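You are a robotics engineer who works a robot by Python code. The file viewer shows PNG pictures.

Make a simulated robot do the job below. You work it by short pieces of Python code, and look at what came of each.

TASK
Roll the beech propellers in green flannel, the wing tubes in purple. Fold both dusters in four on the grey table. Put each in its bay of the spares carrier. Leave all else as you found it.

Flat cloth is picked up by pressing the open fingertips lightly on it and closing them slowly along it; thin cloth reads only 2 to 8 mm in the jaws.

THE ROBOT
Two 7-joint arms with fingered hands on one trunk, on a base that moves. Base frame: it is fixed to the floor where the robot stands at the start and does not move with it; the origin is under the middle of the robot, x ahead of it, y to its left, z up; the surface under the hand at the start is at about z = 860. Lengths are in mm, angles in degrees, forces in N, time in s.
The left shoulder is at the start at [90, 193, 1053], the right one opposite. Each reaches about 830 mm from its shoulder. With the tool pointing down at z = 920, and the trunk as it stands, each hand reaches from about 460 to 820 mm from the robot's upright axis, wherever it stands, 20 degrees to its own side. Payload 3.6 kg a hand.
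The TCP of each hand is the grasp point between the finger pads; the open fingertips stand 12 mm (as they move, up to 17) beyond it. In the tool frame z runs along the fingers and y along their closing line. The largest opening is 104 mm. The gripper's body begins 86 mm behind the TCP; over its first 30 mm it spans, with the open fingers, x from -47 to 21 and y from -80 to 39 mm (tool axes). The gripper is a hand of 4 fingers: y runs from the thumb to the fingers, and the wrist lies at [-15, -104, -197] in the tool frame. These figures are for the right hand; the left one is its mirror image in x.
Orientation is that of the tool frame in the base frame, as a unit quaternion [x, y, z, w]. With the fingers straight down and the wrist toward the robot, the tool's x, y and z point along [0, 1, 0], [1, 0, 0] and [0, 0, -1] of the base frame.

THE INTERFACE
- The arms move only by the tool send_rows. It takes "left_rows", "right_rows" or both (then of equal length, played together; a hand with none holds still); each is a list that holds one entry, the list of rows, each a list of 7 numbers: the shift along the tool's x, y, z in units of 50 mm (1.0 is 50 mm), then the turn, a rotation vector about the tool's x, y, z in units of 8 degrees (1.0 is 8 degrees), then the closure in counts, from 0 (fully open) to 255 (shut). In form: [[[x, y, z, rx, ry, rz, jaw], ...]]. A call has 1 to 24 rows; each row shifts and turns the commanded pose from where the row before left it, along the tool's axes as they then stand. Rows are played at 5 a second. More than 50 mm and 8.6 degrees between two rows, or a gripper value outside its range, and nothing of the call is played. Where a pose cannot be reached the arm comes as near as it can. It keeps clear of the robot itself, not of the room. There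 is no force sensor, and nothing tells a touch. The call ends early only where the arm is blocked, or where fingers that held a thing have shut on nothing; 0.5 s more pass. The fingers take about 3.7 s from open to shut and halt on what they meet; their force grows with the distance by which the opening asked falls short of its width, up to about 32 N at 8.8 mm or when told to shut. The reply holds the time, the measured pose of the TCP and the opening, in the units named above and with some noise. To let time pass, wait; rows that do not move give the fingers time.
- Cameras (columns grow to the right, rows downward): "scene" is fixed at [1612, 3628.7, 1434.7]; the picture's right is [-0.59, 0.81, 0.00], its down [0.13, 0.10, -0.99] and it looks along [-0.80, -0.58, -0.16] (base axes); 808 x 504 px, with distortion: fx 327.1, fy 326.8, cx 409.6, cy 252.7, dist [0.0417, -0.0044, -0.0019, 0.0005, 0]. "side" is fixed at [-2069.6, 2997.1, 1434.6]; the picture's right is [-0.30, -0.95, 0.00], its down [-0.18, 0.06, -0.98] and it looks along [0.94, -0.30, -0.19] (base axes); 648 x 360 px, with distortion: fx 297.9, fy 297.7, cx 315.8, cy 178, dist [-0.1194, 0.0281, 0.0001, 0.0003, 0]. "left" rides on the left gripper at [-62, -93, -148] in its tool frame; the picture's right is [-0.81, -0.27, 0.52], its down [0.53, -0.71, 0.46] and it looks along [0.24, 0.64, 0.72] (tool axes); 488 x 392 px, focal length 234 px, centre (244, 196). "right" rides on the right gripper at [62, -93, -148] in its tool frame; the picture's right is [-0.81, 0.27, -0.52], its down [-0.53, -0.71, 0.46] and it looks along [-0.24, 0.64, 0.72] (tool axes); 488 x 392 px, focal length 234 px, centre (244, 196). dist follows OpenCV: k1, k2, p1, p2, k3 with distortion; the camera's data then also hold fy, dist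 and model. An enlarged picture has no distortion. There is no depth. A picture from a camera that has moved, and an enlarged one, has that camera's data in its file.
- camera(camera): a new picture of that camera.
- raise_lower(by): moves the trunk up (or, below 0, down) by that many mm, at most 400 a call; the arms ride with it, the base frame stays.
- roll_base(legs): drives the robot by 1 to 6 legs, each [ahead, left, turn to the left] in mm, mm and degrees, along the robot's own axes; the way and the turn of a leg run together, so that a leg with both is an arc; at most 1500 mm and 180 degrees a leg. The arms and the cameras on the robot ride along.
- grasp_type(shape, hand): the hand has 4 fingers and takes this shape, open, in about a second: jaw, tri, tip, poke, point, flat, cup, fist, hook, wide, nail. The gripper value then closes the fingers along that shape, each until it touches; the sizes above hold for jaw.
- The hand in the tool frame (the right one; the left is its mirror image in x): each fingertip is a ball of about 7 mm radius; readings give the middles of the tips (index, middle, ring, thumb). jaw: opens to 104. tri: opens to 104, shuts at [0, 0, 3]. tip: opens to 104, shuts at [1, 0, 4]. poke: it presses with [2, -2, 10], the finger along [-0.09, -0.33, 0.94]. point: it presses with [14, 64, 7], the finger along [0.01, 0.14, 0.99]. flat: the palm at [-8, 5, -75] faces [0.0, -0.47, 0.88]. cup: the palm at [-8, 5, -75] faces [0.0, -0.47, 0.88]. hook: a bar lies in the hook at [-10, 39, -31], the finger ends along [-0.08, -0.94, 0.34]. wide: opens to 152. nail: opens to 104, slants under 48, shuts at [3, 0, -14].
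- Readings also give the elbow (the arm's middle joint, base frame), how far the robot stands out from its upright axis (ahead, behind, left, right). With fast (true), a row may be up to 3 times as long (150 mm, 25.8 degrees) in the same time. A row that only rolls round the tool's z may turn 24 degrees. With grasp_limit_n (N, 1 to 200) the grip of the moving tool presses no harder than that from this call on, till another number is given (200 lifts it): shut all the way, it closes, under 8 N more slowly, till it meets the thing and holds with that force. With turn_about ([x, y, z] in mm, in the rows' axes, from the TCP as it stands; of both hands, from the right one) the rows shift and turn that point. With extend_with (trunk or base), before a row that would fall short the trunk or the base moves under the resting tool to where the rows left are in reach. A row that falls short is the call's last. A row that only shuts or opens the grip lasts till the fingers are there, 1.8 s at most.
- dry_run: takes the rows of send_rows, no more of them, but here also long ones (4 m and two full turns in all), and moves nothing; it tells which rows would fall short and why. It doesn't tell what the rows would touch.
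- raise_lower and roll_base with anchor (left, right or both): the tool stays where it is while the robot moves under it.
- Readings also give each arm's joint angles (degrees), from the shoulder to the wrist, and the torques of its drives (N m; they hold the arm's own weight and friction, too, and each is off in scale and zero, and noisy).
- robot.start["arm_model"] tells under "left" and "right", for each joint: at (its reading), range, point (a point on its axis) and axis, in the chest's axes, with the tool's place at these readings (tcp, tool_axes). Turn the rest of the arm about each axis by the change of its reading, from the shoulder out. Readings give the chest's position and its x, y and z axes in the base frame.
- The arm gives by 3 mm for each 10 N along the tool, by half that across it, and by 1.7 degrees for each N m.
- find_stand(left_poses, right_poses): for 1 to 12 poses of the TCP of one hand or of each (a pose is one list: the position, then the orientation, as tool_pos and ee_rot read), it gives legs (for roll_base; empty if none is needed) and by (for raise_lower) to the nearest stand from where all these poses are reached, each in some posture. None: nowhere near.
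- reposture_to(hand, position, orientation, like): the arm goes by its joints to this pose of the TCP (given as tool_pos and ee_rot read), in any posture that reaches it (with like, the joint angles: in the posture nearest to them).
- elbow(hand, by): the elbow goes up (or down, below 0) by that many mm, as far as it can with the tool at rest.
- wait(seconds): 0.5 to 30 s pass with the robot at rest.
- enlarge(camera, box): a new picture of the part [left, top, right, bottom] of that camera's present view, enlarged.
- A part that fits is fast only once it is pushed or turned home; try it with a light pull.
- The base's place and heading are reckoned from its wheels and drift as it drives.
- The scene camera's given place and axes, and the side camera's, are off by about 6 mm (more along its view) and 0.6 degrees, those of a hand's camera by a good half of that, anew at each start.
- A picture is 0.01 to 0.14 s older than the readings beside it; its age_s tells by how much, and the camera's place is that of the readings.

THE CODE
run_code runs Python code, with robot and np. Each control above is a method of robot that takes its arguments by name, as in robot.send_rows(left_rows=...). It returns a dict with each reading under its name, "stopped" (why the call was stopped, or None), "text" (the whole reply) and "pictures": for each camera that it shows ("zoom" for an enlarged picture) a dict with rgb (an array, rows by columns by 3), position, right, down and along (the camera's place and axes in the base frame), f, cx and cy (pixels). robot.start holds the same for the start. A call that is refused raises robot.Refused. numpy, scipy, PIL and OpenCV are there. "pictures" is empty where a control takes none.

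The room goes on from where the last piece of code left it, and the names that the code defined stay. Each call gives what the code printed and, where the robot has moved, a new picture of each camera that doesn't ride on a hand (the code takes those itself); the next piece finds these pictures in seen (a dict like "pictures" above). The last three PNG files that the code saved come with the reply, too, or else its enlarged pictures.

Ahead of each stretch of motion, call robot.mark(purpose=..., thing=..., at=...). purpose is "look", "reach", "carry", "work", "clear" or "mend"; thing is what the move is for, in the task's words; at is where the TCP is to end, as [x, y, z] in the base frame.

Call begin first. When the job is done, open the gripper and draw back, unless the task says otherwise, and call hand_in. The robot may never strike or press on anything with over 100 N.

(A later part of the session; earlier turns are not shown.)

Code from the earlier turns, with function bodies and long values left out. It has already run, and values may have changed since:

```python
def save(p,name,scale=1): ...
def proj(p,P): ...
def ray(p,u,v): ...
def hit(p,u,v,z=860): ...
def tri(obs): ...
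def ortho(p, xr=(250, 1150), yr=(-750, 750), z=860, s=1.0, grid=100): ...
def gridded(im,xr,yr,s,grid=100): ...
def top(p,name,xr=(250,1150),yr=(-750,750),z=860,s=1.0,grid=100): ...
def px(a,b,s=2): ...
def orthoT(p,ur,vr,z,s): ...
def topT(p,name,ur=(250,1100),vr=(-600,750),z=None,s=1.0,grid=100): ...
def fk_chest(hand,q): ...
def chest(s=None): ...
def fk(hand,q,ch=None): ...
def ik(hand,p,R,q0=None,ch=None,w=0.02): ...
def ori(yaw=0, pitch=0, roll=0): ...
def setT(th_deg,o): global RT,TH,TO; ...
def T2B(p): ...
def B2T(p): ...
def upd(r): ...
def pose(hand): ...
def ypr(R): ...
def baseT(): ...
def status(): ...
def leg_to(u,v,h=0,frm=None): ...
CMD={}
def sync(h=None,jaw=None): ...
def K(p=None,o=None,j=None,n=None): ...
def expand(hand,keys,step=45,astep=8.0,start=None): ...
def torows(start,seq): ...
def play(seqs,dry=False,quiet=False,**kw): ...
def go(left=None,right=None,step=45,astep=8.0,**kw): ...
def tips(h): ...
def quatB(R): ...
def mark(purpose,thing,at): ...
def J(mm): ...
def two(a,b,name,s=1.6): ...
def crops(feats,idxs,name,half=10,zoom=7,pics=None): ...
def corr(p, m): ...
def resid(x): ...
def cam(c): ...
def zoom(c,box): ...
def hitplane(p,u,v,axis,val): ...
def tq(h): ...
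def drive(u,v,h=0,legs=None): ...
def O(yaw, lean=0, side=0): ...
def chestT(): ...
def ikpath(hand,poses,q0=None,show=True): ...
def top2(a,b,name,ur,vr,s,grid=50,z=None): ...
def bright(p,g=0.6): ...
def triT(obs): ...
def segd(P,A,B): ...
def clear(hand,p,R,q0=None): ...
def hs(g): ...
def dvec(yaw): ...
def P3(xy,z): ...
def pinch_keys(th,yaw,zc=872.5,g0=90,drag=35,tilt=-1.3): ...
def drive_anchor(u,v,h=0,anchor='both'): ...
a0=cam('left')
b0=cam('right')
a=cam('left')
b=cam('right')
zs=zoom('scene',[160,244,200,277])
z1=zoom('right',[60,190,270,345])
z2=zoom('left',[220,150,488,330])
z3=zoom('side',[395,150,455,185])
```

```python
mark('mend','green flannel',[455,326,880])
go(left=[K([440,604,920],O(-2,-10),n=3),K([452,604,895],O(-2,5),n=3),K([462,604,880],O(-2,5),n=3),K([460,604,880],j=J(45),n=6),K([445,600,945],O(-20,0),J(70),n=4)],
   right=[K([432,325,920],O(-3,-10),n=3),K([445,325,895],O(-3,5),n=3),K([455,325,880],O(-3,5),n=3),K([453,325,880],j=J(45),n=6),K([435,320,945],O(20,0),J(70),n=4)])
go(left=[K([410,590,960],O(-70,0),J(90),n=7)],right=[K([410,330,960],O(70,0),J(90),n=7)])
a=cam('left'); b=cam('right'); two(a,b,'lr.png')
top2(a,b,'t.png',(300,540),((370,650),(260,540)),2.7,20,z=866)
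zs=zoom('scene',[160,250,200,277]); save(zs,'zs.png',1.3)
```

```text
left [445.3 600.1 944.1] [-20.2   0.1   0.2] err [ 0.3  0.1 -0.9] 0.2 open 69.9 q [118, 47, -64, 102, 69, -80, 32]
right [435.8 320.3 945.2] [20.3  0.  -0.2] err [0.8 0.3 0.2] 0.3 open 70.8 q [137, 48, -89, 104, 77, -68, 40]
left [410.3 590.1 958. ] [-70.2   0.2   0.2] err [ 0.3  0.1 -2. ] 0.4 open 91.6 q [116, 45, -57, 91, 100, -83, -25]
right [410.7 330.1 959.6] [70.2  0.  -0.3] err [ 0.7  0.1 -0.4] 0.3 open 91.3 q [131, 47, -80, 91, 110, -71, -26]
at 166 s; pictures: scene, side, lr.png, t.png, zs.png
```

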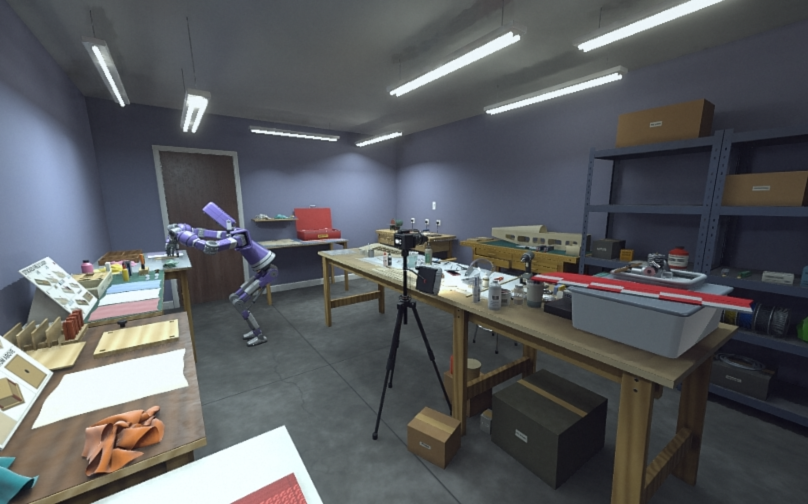

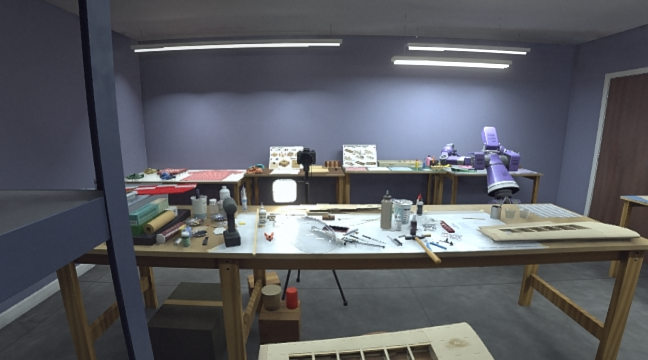

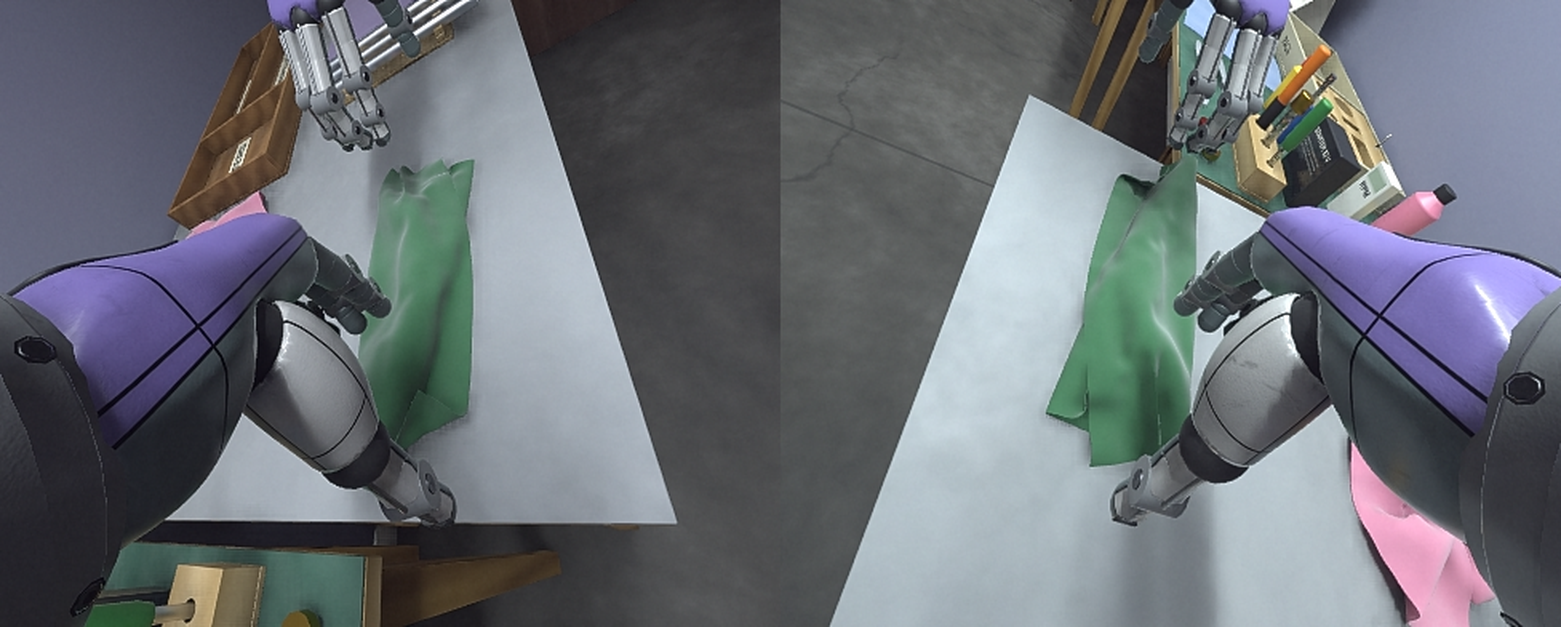

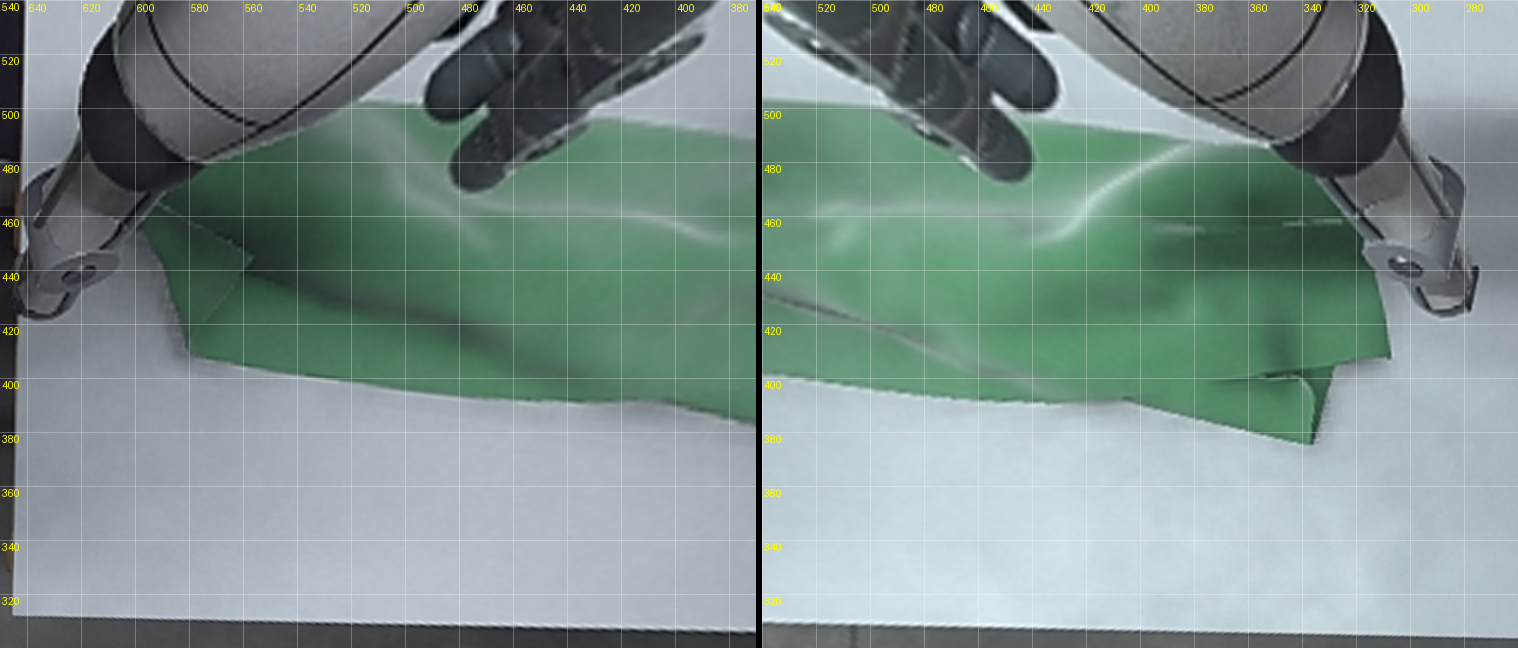

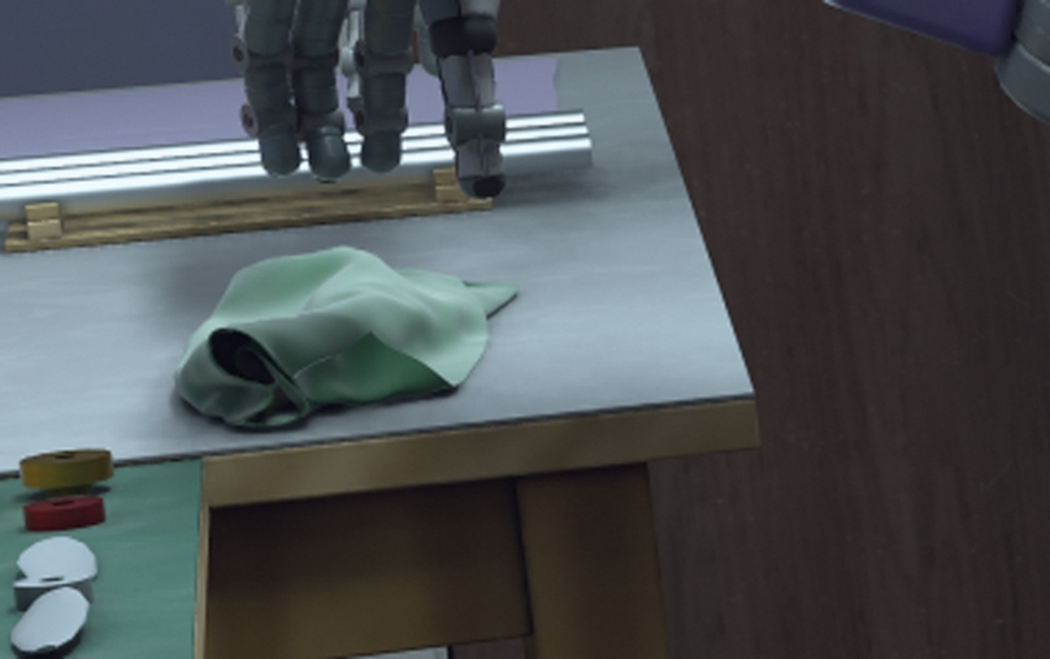

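```python
z1=zoom('right',[150,200,270,310]); z2=zoom('left',[225,85,305,150]); z3=zoom('left',[220,210,310,300]); z4=zoom('right',[195,85,275,150])
two(bright(z1,.75),bright(z2,.75),'lr.png'); two(bright(z3,.75),bright(z4,.75),'lr2.png')
print('right corner',triT([(a,*px(443,159,1.6)),(b,*px(1090-780.8,466,1.6))]))
print('inner fold',triT([(a,*px(473,160,1.6)),(b,*px(1047-780.8,412,1.6))]))
print('left corner',triT([(a,*px(416,388,1.6)),(b,*px(1147-780.8,184,1.6))]))
```

```text
right corner (array([408.8, 308.1, 861.7]), array([0.3, 0.3]))
inner fold (array([376.5, 337.1, 865.9]), array([0.4, 0.4]))
left corner (array([433.7, 564. , 887.4]), array([1.5, 1.5]))
at 166 s; pictures: lr.png, lr2.png
```

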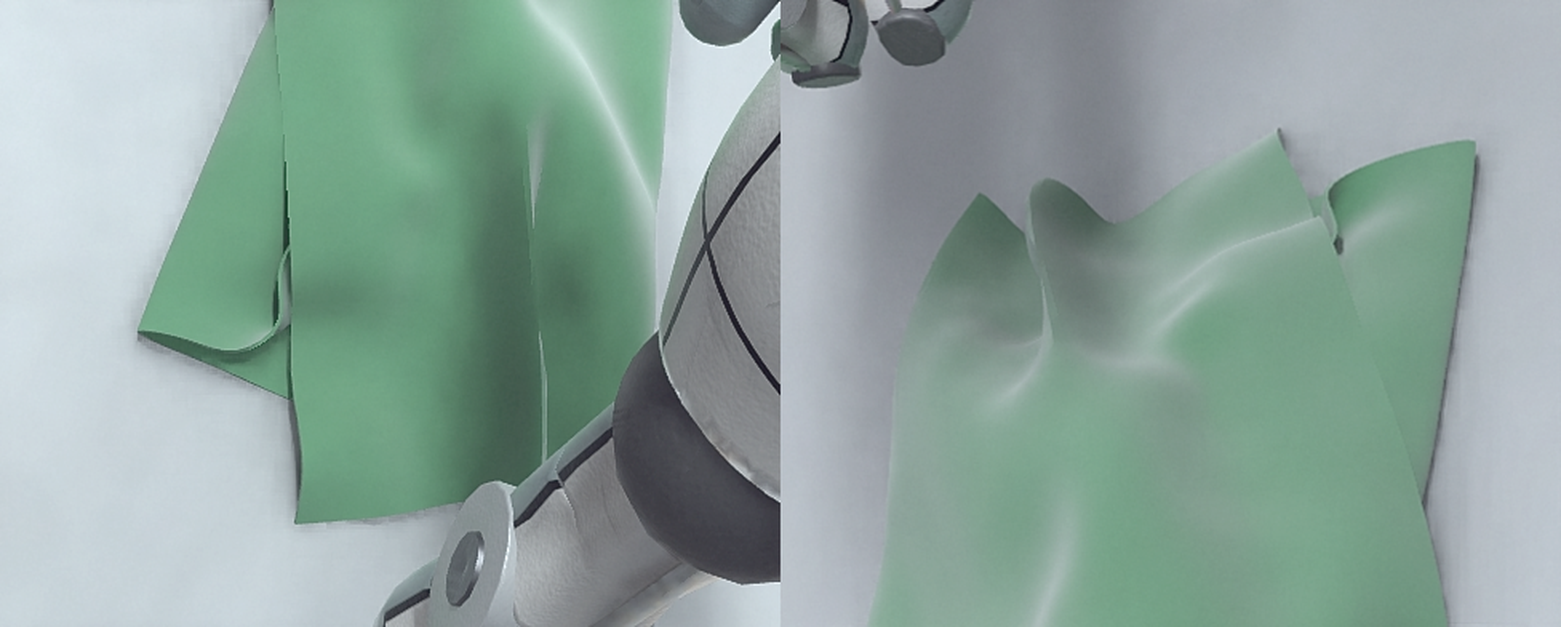

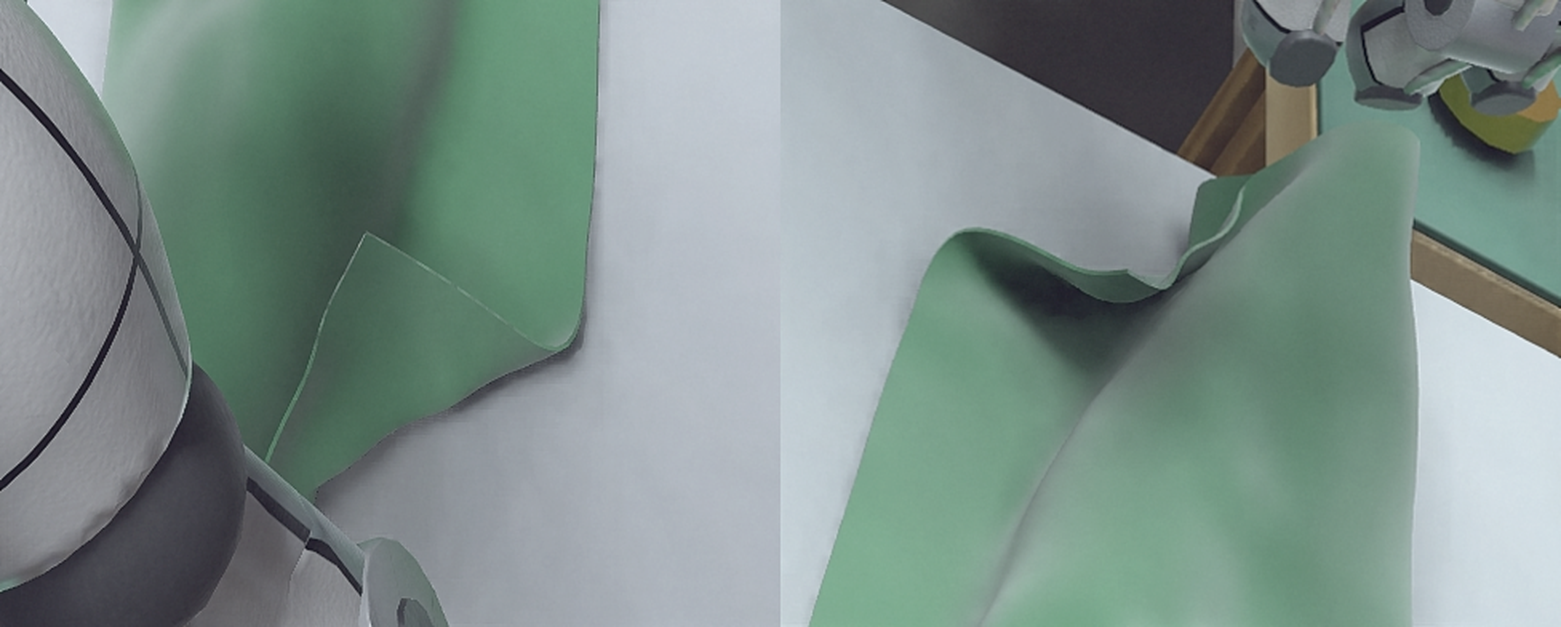

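```python
mark('mend','green flannel',[365,360,872])
drive_anchor(-55,450)
for h in('left','right'):
    upd(robot.grasp_type(shape='tip',hand=h)); CMD[h][2]=0
th=np.array([416,314.]); d=dvec(112); c=th+hs(92)*d
go(left=[K([426,582,915],O(-90,0),J(60),n=6)],right=[K(P3(c,895),(112,-3),J(92),n=6),K(P3(c,876),n=2),K(P3(c,873.8),n=2)])
print(tips('right').round(1)[[0,3]])
th2=np.array([364,311.]); d2=dvec(95); c2=th2+hs(92)*d2
go(right=[K(P3(c2,873.8),(95,-3),n=10)])
print(tips('right').round(1)[[0,3]])
a=cam('left'); b=cam('right'); two(a,b,'lr.png')
top2(a,b,'t.png',(300,540),((370,650),(260,540)),2.7,20,z=863)
```

```text
t 168.2 stopped None base [-5.81e+01  4.53e+02 -2.00e-01] chest [  15.  450. 1065.]
left [408.8 589.8 958.2] [-69.9   0.2   0.2] open 91.6 jaw q [112, 57, -54, 115, 102, -80, -12] elb [ 220.  891. 1029.]
right [409.5 330.7 959.3] [70.1  0.  -0.3] open 91.3 jaw q [133, 58, -79, 115, 108, -67, -13] elb [ 216.    6. 1083.]
left [426.1 581.8 915. ] [-90.2  -0.1  -0.1] err [ 0.1 -0.2  0. ] 0.3 open 58.3 q [107, 51, -55, 104, 107, -84, -38]
right [396.4 363.6 873.6] [ 1.119e+02 -2.900e+00  1.000e-01] err [ 0.4  0.2 -0.2] 0.2 open 95.4 q [117, 47, -78, 102, 120, -76, -60]
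[[376.6 413.9 872.6]
 [416.5 313.8 868. ]]
right [359.9 364.5 873.6] [95.1 -3.  -0.2] err [ 0.5  0.4 -0.2] 0.3 open 92.2 q [118, 57, -80, 119, 112, -62, -38]
[[355.4 418.3 872.7]
 [364.7 311.  867.9]]
at 175 s; pictures: scene, side, lr.png, t.png
```

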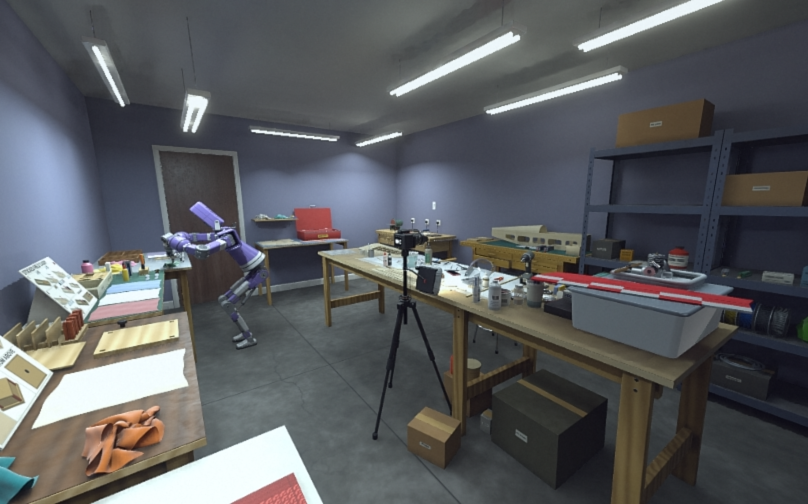

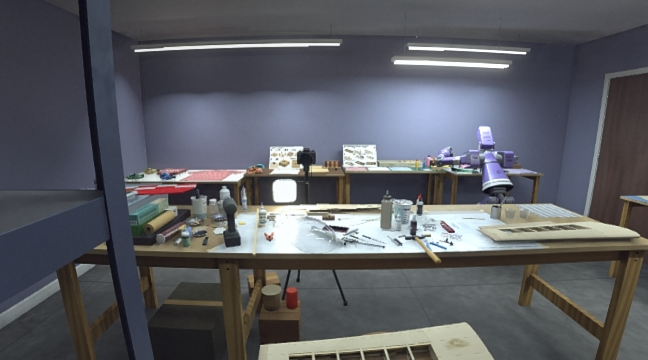

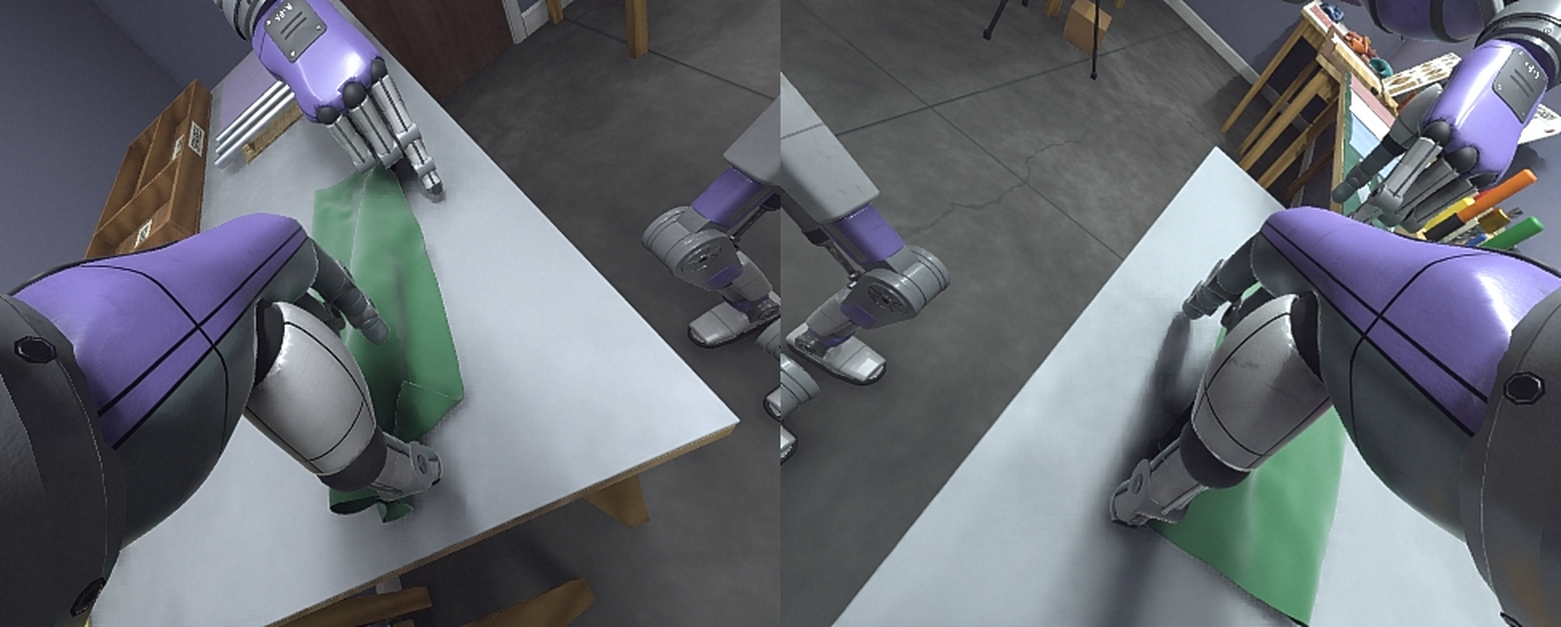

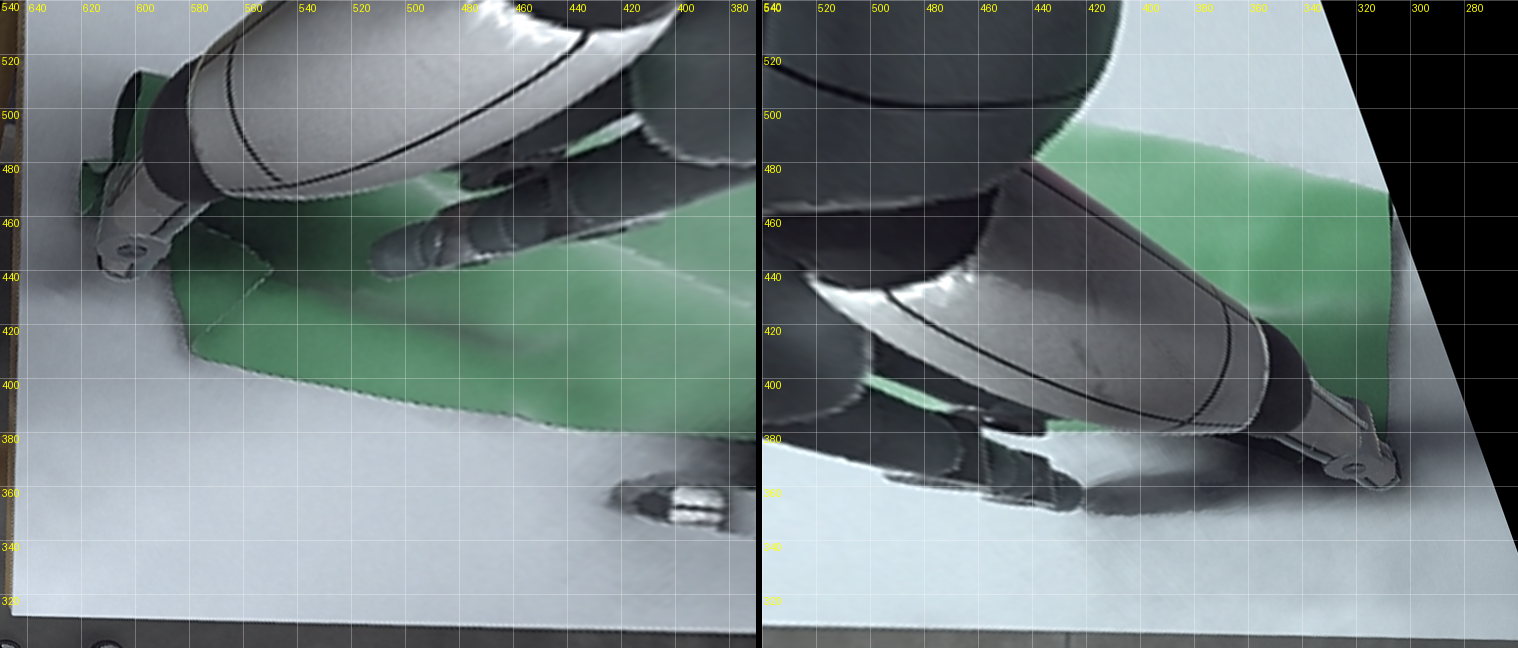

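```python
z1=zoom('right',[180,280,280,370]); z2=zoom('left',[180,75,290,165]); two(bright(z1,.65),bright(z2,.75),'lr.png')
zs=zoom('scene',[165,250,200,275]); save(zs,'zs.png',1.3)
topT(z2,'t.png',ur=(330,480),vr=(260,460),s=4,grid=10,z=863)
```

```text
at 175 s; pictures: lr.png, zs.png, t.png
```

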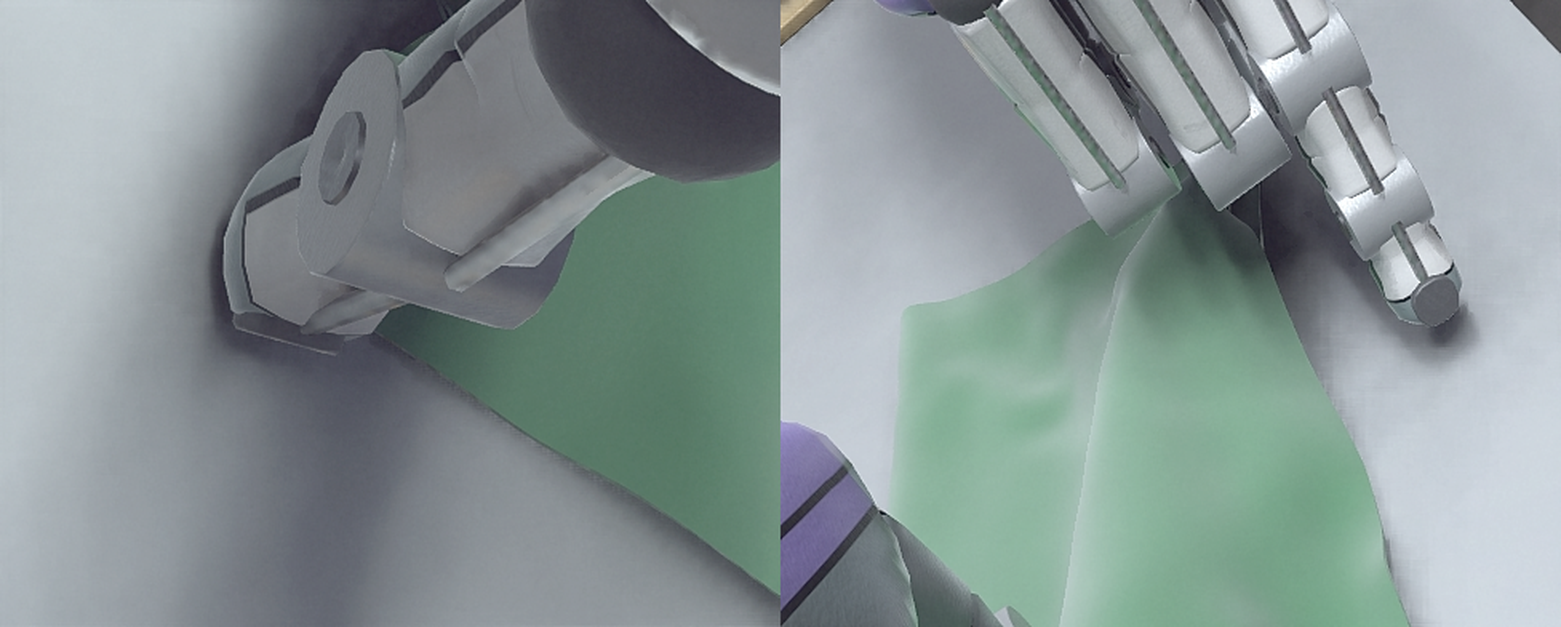

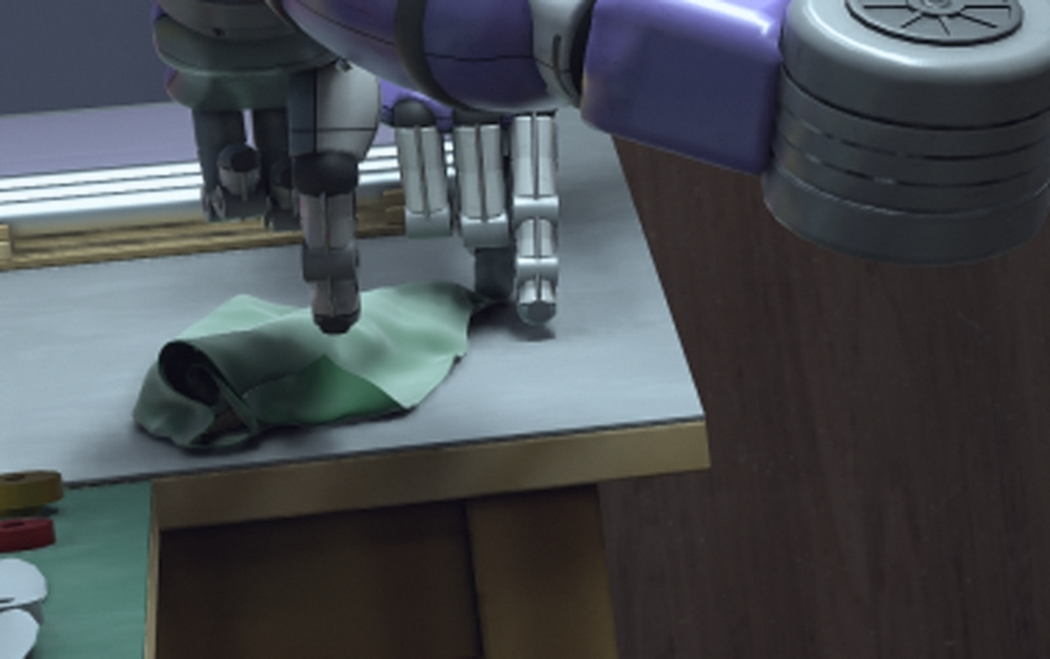

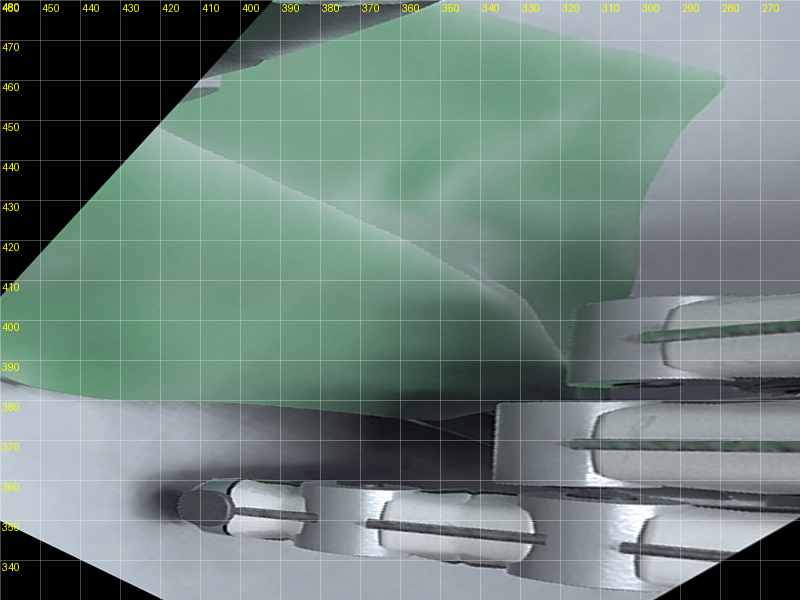

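```python
go(right=[K([362,364,884],n=1),K([392,364,905],(88,-3),n=3)])
z1=zoom('right',[140,190,280,340]); z2=zoom('left',[200,75,300,165]); two(bright(z1,.7),bright(z2,.75),'lr.png')
b=cam('right'); topT(z1,'t.png',ur=(330,480),vr=(260,460),s=4,grid=10,z=863)
```

```text
right [392.8 363.8 904.9] [88.1 -3.1 -0. ] err [ 0.8 -0.2 -0.1] 0.2 open 92.2 q [122, 55, -78, 114, 112, -64, -32]
at 176 s; pictures: scene, side, lr.png, t.png
```

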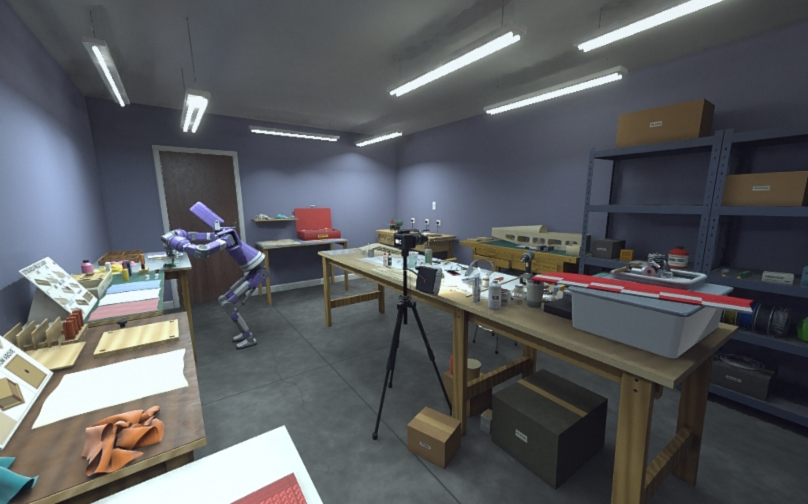

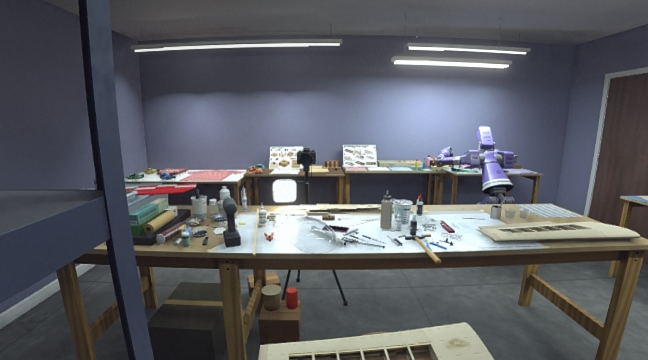

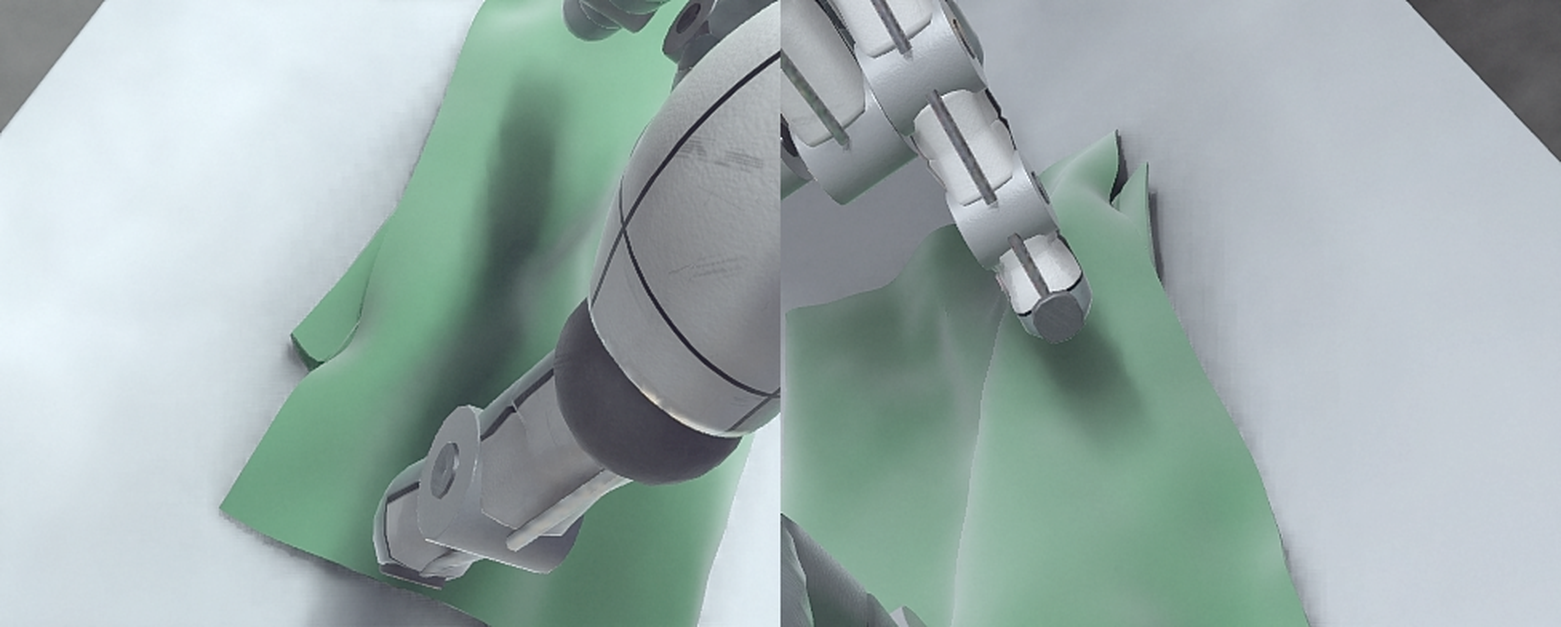

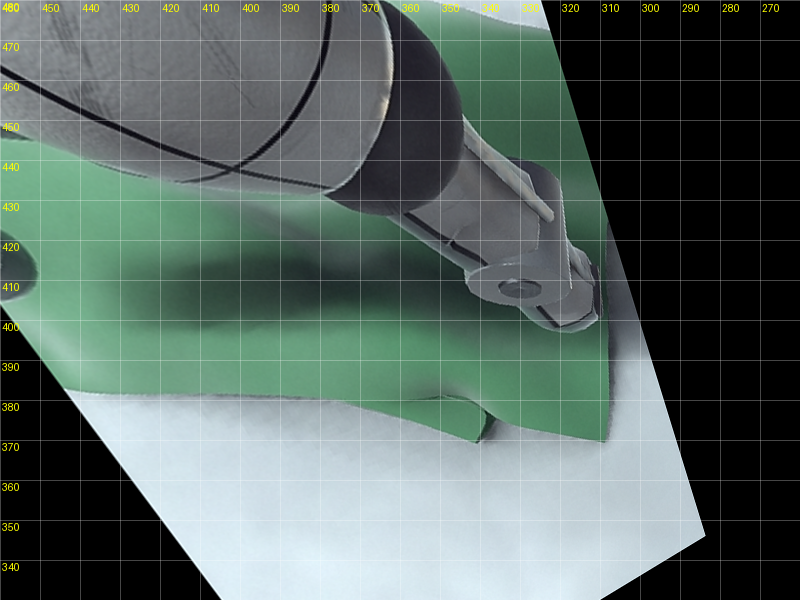

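```python
mark('mend','green flannel',[408,318,872])
th=np.array([378,318.]); d=dvec(0)
c0=th+hs(82)*d; th1=th+24*d; c1=th1+hs(58)*d
R_=[K(P3(c0,905),(0,-8),J(82),n=11),K(P3(c0,882),n=2),K(P3(c0,878.2),n=2)]
L_=[K([425,582,915],n=11),K([425,582,879],n=4)]
go(left=L_,right=R_); print(tips('left').round(1)[[0,3]],tips('right').round(1)[[0,3]])
go(right=[K(P3(c1,876.3),(0,-8),J(58),n=7)]); print(tips('right').round(1)[[0,3]])
z1=zoom('right',[140,180,280,320]); z2=zoom('left',[200,190,320,310]); two(bright(z2,.75),bright(z1,.7),'lr.png')
zs=zoom('scene',[165,250,200,275]); save(zs,'zs.png',1.3)
z3=zoom('left',[200,70,320,170]); save(bright(z3,.8),'z.png',1.6)
```

```text
left [425.5 581.8 879.1] [-90.2  -0.1   0. ] err [ 0.5 -0.2  0.1] 0.2 open 58.6 q [103, 52, -56, 105, 105, -80, -40]
right [427.  317.8 878.4] [-0.1 -8.  -0.2] err [ 0.7 -0.2  0.2] 0.2 open 79.5 q [125, 54, -88, 138, 46, -87, 85]
[[424.8 544.9 874.9]
 [425.2 619.6 876.5]] [[475.4 317.7 880.6]
 [379.5 317.9 868.5]]
right [438.6 317.8 877.1] [-0.1 -7.9 -0.1] err [ 0.3 -0.2  0.8] 0.2 open 57.1 q [124, 54, -88, 136, 46, -85, 83]
[[474.  317.8 878.6]
 [402.  318.  868.8]]
at 182 s; pictures: scene, side, lr.png, zs.png, z.png
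```

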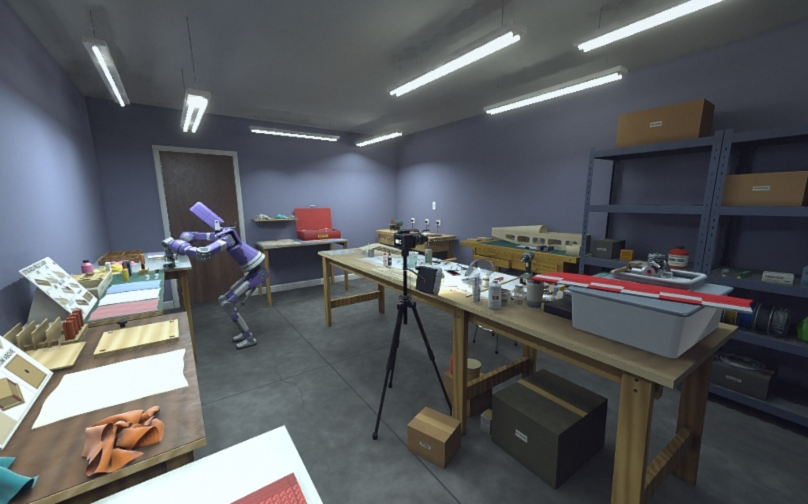

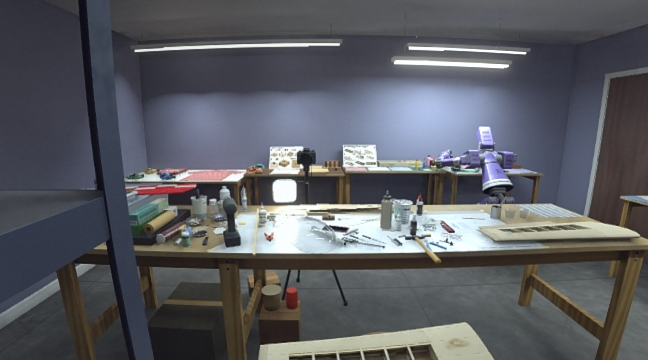

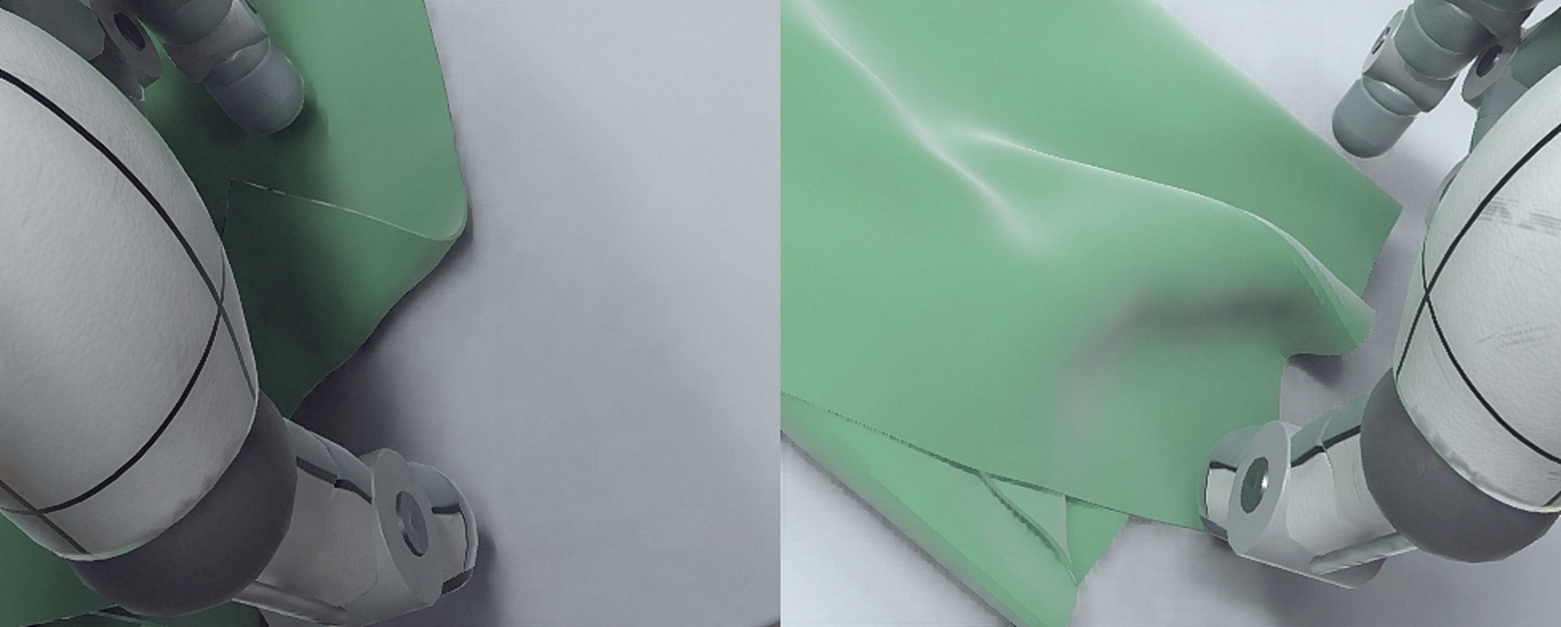

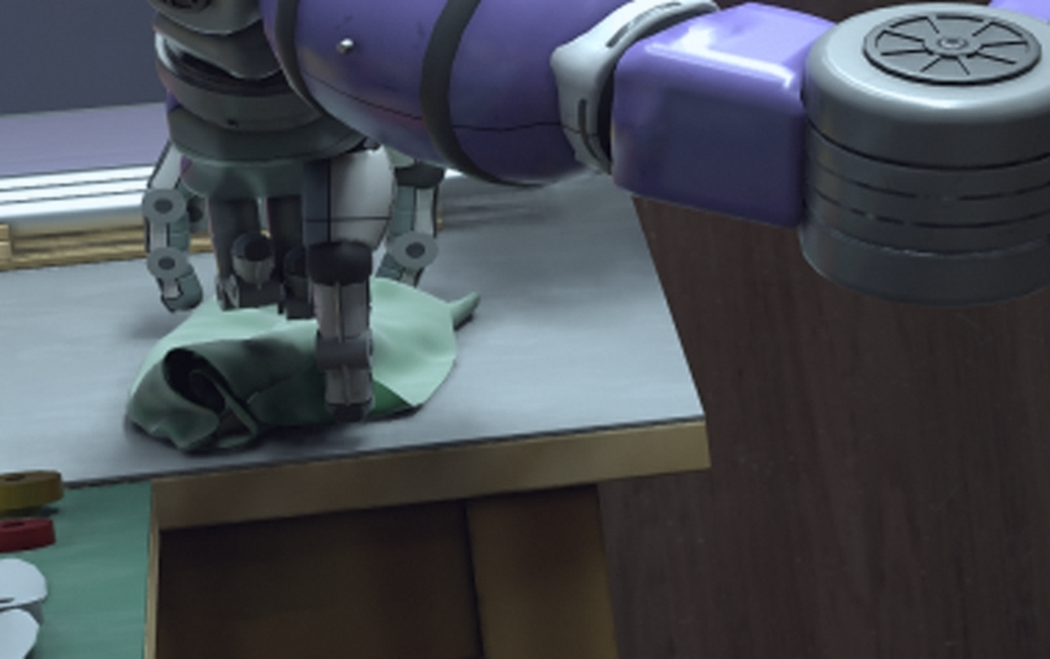

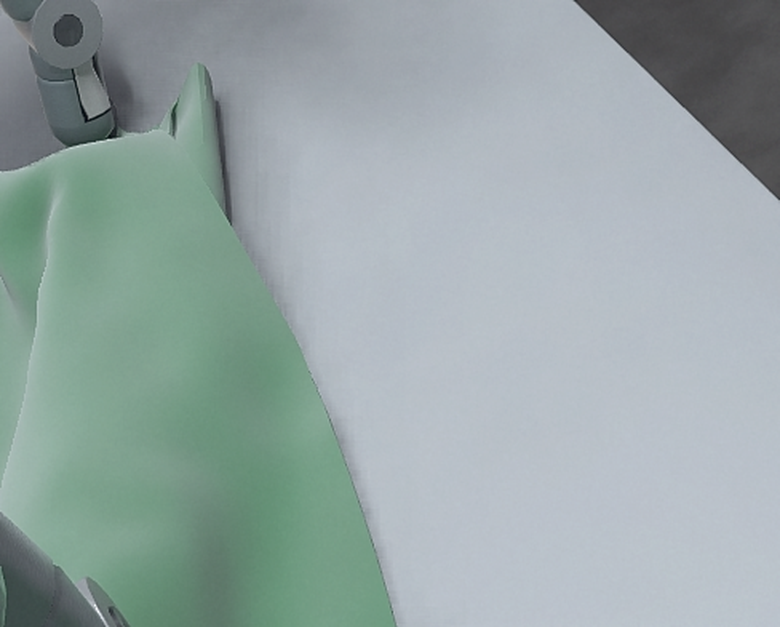

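```python
th1=np.array([402,318.])
go(left=[K([425,581,878],j=J(2),n=12),K(j=255)],right=[K(P3(th1+hs(30)*d,874.5),(0,-9),J(30),n=6),K(P3(th1+hs(2)*d,872.8),(0,-6),J(2),n=6),K(j=255)],grasp_limit_n=10)
print(tips('left').round(1)[[0,3]],tips('right').round(1)[[0,3]])
mark('mend','green flannel',[600,325,880])
go(left=[K([432,582,905],n=2),K([460,585,932],O(-80,5),n=3)],right=[K([412,318,900],n=2),K([440,320,930],(10,5),n=3)])
a=cam('left'); b=cam('right'); two(a,b,'lr.png')
zs=zoom('scene',[155,243,200,276]); save(zs,'zs.png',1.3)
```

```text
left [425.4 580.5 877.4] [-90.2  -0.1  -0.1] err [ 0.4 -0.5 -0.6] 0.3 open 1.7 q [103, 51, -56, 105, 104, -80, -40]
right [411.2 318.1 872.3] [-0. -6.  0.] err [ 0.9  0.1 -0.5] 0.0 open 12.2 q [124, 55, -87, 140, 48, -88, 86]
[[424.2 575.1 873.7]
 [425.6 588.2 875. ]] [[418.8 320.6 870.8]
 [404.5 319.4 869.8]]
left [460.5 584.7 931.7] [-80.2   1.   -4.9] err [ 0.5 -0.3 -0.3] 0.3 open 1.7 q [112, 47, -57, 94, 106, -86, -31]
right [440.6 320.  930.3] [10.4  5.   0.3] err [ 0.6 -0.   0.3] 0.4 open 12.2 q [132, 52, -81, 123, 73, -84, 61]
at 188 s; pictures: scene, side, lr.png, zs.png
```

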